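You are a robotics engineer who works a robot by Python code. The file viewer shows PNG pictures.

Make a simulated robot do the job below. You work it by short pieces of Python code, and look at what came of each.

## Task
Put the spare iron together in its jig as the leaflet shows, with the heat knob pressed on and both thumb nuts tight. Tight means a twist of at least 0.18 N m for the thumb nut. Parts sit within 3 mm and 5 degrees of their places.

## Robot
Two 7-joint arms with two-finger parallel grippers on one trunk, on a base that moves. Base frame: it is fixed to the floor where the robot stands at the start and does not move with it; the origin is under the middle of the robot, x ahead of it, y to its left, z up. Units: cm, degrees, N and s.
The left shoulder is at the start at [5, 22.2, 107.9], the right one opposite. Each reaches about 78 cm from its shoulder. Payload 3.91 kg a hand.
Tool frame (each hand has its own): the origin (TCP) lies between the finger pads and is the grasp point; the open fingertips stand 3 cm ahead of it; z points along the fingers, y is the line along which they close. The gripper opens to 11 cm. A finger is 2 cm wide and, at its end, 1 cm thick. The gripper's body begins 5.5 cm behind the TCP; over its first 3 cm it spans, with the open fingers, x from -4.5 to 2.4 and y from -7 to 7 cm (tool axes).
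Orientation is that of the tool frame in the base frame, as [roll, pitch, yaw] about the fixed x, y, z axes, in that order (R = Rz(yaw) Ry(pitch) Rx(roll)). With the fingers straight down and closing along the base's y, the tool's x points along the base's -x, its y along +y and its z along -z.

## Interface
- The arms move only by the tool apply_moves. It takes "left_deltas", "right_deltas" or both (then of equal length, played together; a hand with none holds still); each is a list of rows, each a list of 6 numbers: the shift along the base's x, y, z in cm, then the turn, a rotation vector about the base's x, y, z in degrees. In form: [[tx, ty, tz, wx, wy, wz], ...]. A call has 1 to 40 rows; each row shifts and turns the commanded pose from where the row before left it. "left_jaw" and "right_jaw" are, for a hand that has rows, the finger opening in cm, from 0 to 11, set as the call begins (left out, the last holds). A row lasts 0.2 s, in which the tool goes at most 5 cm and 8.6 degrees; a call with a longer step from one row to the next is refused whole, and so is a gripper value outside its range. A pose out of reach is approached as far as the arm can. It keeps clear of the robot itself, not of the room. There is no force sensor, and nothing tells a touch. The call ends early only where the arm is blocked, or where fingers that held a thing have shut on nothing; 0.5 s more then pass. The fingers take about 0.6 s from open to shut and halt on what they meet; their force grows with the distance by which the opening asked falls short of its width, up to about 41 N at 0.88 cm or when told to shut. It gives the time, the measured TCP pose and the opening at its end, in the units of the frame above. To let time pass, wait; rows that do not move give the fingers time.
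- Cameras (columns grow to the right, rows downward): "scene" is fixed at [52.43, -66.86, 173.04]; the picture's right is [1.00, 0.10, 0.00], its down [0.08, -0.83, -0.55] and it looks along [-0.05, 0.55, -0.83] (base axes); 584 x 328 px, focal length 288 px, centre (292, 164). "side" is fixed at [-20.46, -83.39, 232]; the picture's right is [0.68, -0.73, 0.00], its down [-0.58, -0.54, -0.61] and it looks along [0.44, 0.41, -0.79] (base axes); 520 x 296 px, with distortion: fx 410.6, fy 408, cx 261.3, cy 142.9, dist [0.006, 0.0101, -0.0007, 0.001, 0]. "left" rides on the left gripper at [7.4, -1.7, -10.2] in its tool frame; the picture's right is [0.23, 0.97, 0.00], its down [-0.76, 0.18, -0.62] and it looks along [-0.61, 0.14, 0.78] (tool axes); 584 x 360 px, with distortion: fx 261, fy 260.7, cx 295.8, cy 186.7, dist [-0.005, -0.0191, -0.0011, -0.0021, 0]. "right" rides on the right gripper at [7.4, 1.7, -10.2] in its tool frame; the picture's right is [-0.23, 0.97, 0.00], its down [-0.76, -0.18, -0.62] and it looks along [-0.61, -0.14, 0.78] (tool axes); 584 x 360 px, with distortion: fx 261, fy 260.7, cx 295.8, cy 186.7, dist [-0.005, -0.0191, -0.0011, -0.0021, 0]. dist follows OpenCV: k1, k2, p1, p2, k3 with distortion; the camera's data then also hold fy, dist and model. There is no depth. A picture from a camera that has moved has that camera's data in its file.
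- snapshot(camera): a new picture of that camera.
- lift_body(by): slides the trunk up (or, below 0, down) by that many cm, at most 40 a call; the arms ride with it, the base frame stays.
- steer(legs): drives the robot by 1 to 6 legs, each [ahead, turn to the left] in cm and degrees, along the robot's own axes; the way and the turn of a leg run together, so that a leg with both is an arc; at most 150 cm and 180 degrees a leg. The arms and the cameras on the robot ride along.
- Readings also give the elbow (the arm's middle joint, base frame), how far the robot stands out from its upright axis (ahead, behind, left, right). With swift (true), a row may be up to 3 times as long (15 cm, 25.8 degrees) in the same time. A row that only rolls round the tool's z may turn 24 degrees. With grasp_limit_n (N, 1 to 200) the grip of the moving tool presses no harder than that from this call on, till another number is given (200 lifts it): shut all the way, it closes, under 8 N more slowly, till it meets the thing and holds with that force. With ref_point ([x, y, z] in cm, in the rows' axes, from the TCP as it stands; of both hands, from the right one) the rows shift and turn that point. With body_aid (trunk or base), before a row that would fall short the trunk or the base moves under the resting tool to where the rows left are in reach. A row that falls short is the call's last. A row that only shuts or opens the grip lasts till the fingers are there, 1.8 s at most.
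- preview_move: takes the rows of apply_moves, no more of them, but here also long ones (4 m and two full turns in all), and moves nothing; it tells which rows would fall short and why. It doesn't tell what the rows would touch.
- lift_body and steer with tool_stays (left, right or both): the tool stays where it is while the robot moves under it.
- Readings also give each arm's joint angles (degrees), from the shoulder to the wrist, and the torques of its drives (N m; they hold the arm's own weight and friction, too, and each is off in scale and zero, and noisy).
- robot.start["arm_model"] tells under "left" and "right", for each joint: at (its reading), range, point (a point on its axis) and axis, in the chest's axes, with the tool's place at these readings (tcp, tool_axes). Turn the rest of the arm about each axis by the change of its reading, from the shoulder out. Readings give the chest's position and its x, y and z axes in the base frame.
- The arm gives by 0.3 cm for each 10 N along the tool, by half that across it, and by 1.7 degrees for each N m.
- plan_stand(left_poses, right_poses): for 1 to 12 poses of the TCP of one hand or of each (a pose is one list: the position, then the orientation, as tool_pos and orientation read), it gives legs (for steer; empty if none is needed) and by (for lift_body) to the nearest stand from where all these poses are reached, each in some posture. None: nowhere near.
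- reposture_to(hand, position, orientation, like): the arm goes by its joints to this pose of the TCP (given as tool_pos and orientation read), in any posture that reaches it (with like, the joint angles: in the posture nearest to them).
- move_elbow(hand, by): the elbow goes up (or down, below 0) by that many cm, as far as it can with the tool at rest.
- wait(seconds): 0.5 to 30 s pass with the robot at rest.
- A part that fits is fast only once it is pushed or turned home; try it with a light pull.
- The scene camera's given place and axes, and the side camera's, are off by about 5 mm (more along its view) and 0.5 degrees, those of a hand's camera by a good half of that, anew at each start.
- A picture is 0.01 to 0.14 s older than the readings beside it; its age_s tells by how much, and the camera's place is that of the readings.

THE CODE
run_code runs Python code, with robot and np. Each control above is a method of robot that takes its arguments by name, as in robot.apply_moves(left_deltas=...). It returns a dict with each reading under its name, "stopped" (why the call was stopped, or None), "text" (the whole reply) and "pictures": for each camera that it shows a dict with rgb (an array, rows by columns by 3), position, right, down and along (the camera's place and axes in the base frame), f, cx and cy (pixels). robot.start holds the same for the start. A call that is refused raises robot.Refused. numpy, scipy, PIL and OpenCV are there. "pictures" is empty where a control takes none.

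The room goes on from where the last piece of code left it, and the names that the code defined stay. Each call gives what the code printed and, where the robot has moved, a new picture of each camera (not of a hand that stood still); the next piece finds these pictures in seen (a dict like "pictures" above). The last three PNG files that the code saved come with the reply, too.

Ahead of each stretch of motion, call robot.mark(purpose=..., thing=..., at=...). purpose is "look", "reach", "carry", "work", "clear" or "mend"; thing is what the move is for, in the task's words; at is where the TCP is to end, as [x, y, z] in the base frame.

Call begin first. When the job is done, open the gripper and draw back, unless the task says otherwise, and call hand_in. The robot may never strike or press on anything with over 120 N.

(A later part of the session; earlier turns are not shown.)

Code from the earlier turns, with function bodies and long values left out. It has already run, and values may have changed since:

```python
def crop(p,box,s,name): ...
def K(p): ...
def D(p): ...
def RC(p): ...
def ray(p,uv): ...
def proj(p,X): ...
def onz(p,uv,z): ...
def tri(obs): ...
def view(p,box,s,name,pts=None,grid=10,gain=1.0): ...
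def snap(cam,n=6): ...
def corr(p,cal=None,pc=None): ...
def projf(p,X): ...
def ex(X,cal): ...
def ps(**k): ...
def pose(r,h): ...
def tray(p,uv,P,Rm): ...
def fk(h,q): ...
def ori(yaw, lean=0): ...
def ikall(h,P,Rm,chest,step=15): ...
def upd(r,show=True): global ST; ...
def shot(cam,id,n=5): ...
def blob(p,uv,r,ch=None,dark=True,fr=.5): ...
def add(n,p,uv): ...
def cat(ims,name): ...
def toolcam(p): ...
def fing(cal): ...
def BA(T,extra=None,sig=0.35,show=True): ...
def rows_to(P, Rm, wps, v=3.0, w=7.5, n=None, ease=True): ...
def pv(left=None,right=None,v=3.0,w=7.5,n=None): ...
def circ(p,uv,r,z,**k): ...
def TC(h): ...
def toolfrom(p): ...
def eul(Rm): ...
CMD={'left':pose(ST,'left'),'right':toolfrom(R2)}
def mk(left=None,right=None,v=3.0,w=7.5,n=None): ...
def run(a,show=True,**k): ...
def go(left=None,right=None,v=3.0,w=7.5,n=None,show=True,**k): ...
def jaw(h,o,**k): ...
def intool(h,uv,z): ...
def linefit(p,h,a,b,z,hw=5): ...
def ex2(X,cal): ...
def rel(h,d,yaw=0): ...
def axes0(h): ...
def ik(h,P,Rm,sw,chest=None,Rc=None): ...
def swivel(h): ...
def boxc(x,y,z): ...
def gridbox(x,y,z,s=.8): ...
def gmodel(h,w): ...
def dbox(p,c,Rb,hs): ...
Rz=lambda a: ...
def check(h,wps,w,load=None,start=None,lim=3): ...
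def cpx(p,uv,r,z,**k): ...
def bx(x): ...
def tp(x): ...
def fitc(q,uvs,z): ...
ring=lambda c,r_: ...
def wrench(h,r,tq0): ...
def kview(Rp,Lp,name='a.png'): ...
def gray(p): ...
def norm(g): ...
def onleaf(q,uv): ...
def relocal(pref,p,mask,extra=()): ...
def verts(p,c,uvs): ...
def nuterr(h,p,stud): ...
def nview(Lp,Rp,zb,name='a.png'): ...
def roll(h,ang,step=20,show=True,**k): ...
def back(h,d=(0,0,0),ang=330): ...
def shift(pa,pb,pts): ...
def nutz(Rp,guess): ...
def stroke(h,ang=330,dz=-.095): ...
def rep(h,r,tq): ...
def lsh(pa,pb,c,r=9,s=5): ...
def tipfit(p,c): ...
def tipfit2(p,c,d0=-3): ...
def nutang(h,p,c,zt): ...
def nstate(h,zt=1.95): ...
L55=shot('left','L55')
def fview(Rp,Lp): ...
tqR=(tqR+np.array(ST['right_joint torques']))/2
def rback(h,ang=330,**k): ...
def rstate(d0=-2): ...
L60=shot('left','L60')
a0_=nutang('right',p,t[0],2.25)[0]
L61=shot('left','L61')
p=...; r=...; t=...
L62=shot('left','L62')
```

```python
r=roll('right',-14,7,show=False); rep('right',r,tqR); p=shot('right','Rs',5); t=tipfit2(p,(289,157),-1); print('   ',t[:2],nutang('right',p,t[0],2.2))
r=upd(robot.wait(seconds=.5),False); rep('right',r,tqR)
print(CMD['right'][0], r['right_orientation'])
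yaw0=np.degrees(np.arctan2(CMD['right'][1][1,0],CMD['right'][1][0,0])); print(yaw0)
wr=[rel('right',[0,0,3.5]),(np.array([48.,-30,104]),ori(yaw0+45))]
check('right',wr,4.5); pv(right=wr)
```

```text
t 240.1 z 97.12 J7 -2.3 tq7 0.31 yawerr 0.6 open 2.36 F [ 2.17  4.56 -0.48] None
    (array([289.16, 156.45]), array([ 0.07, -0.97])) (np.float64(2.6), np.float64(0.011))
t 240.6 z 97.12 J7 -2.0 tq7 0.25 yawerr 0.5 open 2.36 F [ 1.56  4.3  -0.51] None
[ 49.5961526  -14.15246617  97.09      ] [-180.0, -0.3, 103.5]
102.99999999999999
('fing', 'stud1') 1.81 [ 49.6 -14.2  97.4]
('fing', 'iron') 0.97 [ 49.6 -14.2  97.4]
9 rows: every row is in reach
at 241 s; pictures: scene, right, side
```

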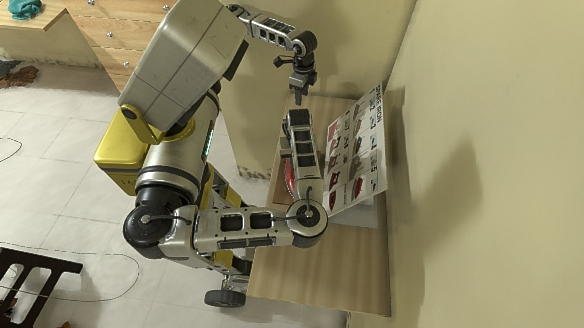

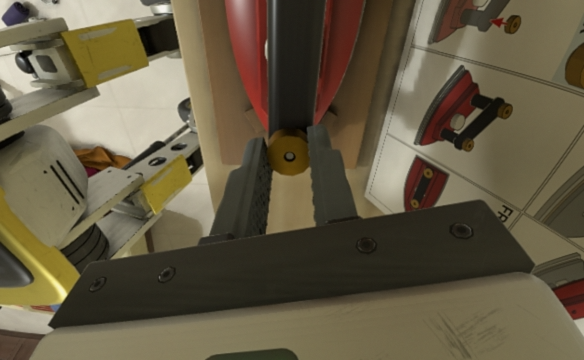

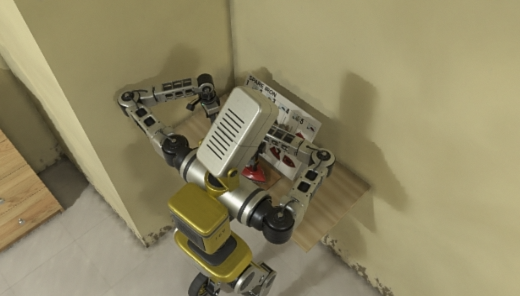

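```python
robot.mark(purpose='clear',thing='thumb nut',at=[48,-30,104])
r=jaw('right',4.5,show=False); rep('right',r,tqR); p=shot('right','Rs',5); t=tipfit2(p,(289,157),-1); print('   ',t[:2],nutang('right',p,t[0],2.2))
r=go(right=wr)
L63=shot('left','L63'); R63=shot('right','R63')
view(R63,(250,0,584,200),4,'a.png',gain=1.4,grid=0); view(L63,(0,0,260,180),5,'b.png',gain=1.2,grid=0)
FL={'rearnut':(120,146),'knob':(91,108),'heel':(181,52),'heel2':(203,135),'jig':(198,17),'block':(140,41),'handle':(60,136)}
print([(n,lsh(L55,L63,c)) for n,c in FL.items()])
```

```text
t 241.2 z 97.18 J7 -1.5 tq7 -0.06 yawerr -0.1 open 4.54 F [ 0.46 -0.83  0.11] None
    (array([288.47, 154.95]), array([ 0.06, -1.04])) (np.float64(7.3), np.float64(0.017))
t 243.4 right [47.96, -30.13, 103.99] [179.9, -0.3, 148.3] open 4.54 err [-0.04 -0.13 -0.01] [0.24 0.2  0.3 ] elb [52.64, -58.48, 118.73] 
    q [87.5, 26.6, -79.9, 125.7, -86.5, 98.3, -45.4] tq [11.7, -0.54, 4.86, -0.54, 0.12, 0.14, -0.02] chest z 119.4
[('rearnut', ([-0.25, 0.25], 0.98)), ('knob', ([-0.25, 0.12], 0.99)), ('heel', ([-0.38, 0.0], 0.98)), ('heel2', ([-0.25, 0.12], 0.99)), ('jig', ([0.0, 0.25], 1.0)), ('block', ([0.12, 0.12], 0.97)), ('handle', ([2.25, 0.12], 0.98))]
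at 243 s; pictures: scene, right, side, a.png, b.png
```

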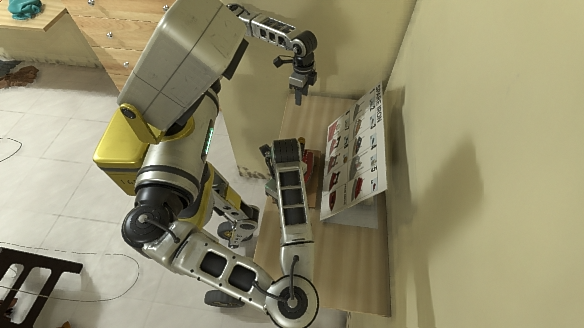

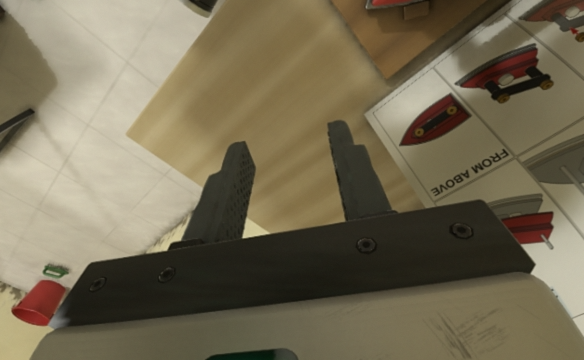

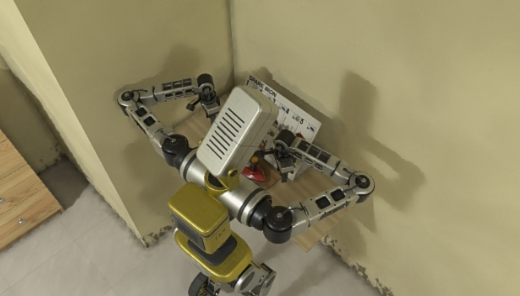

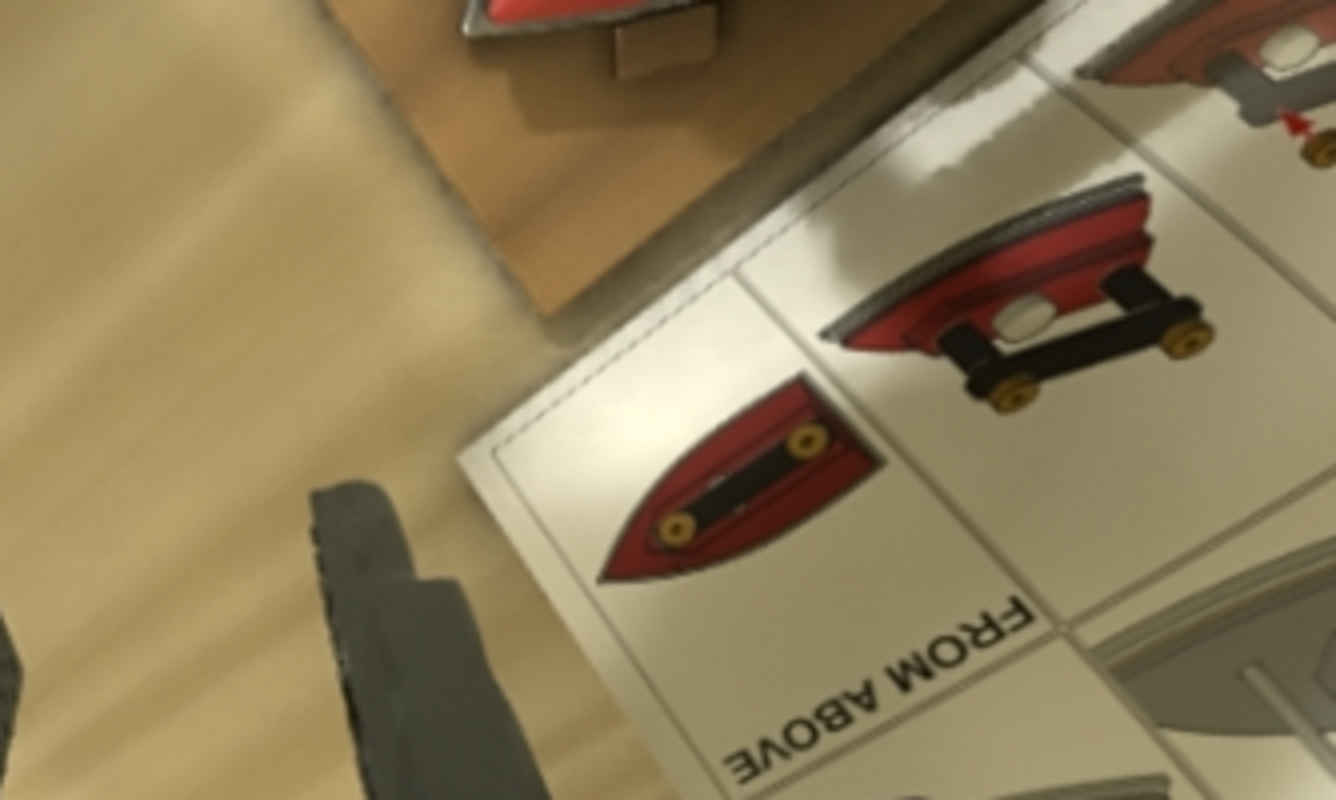

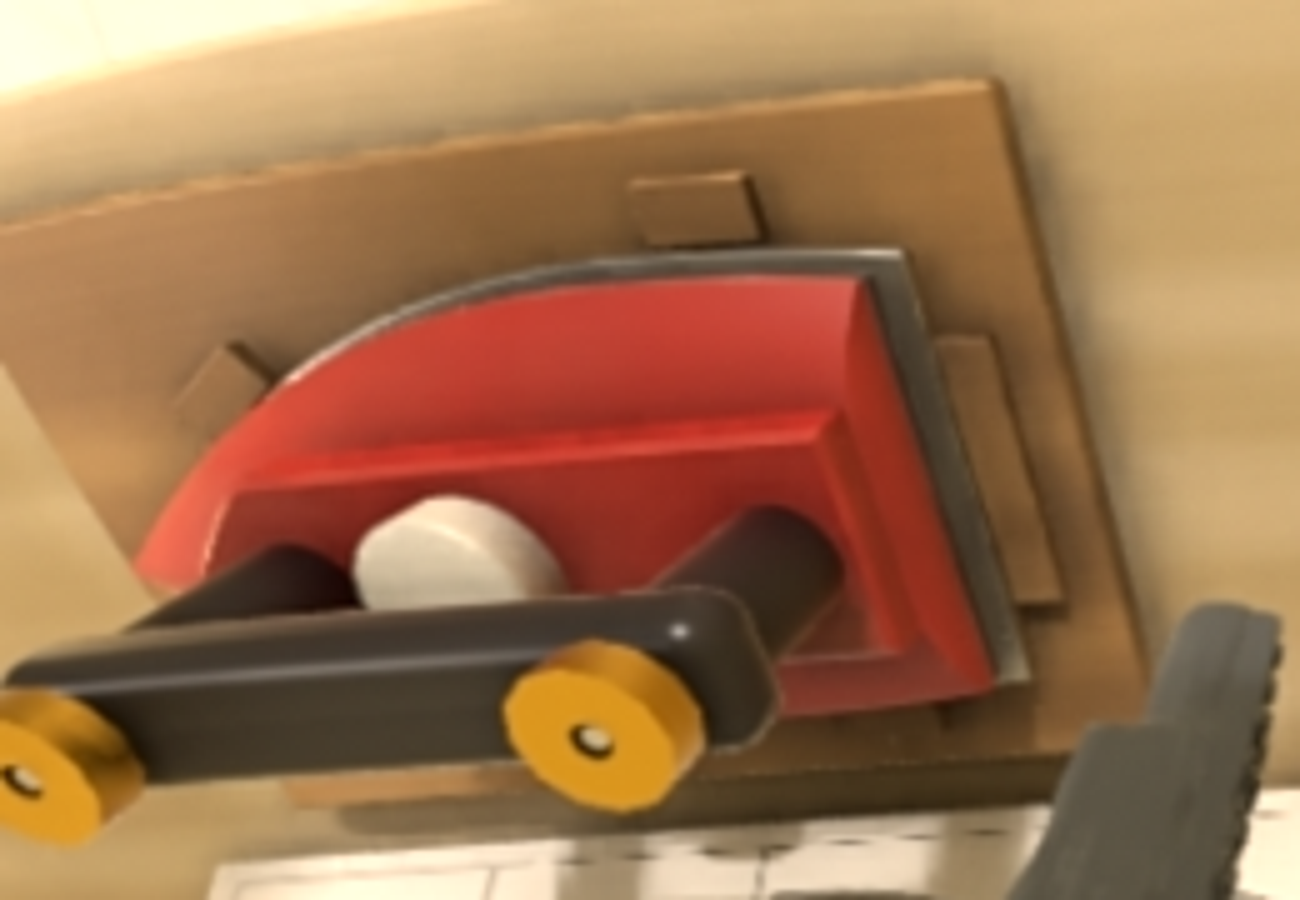

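Request:
hand_in()

```text
Handed in.
```

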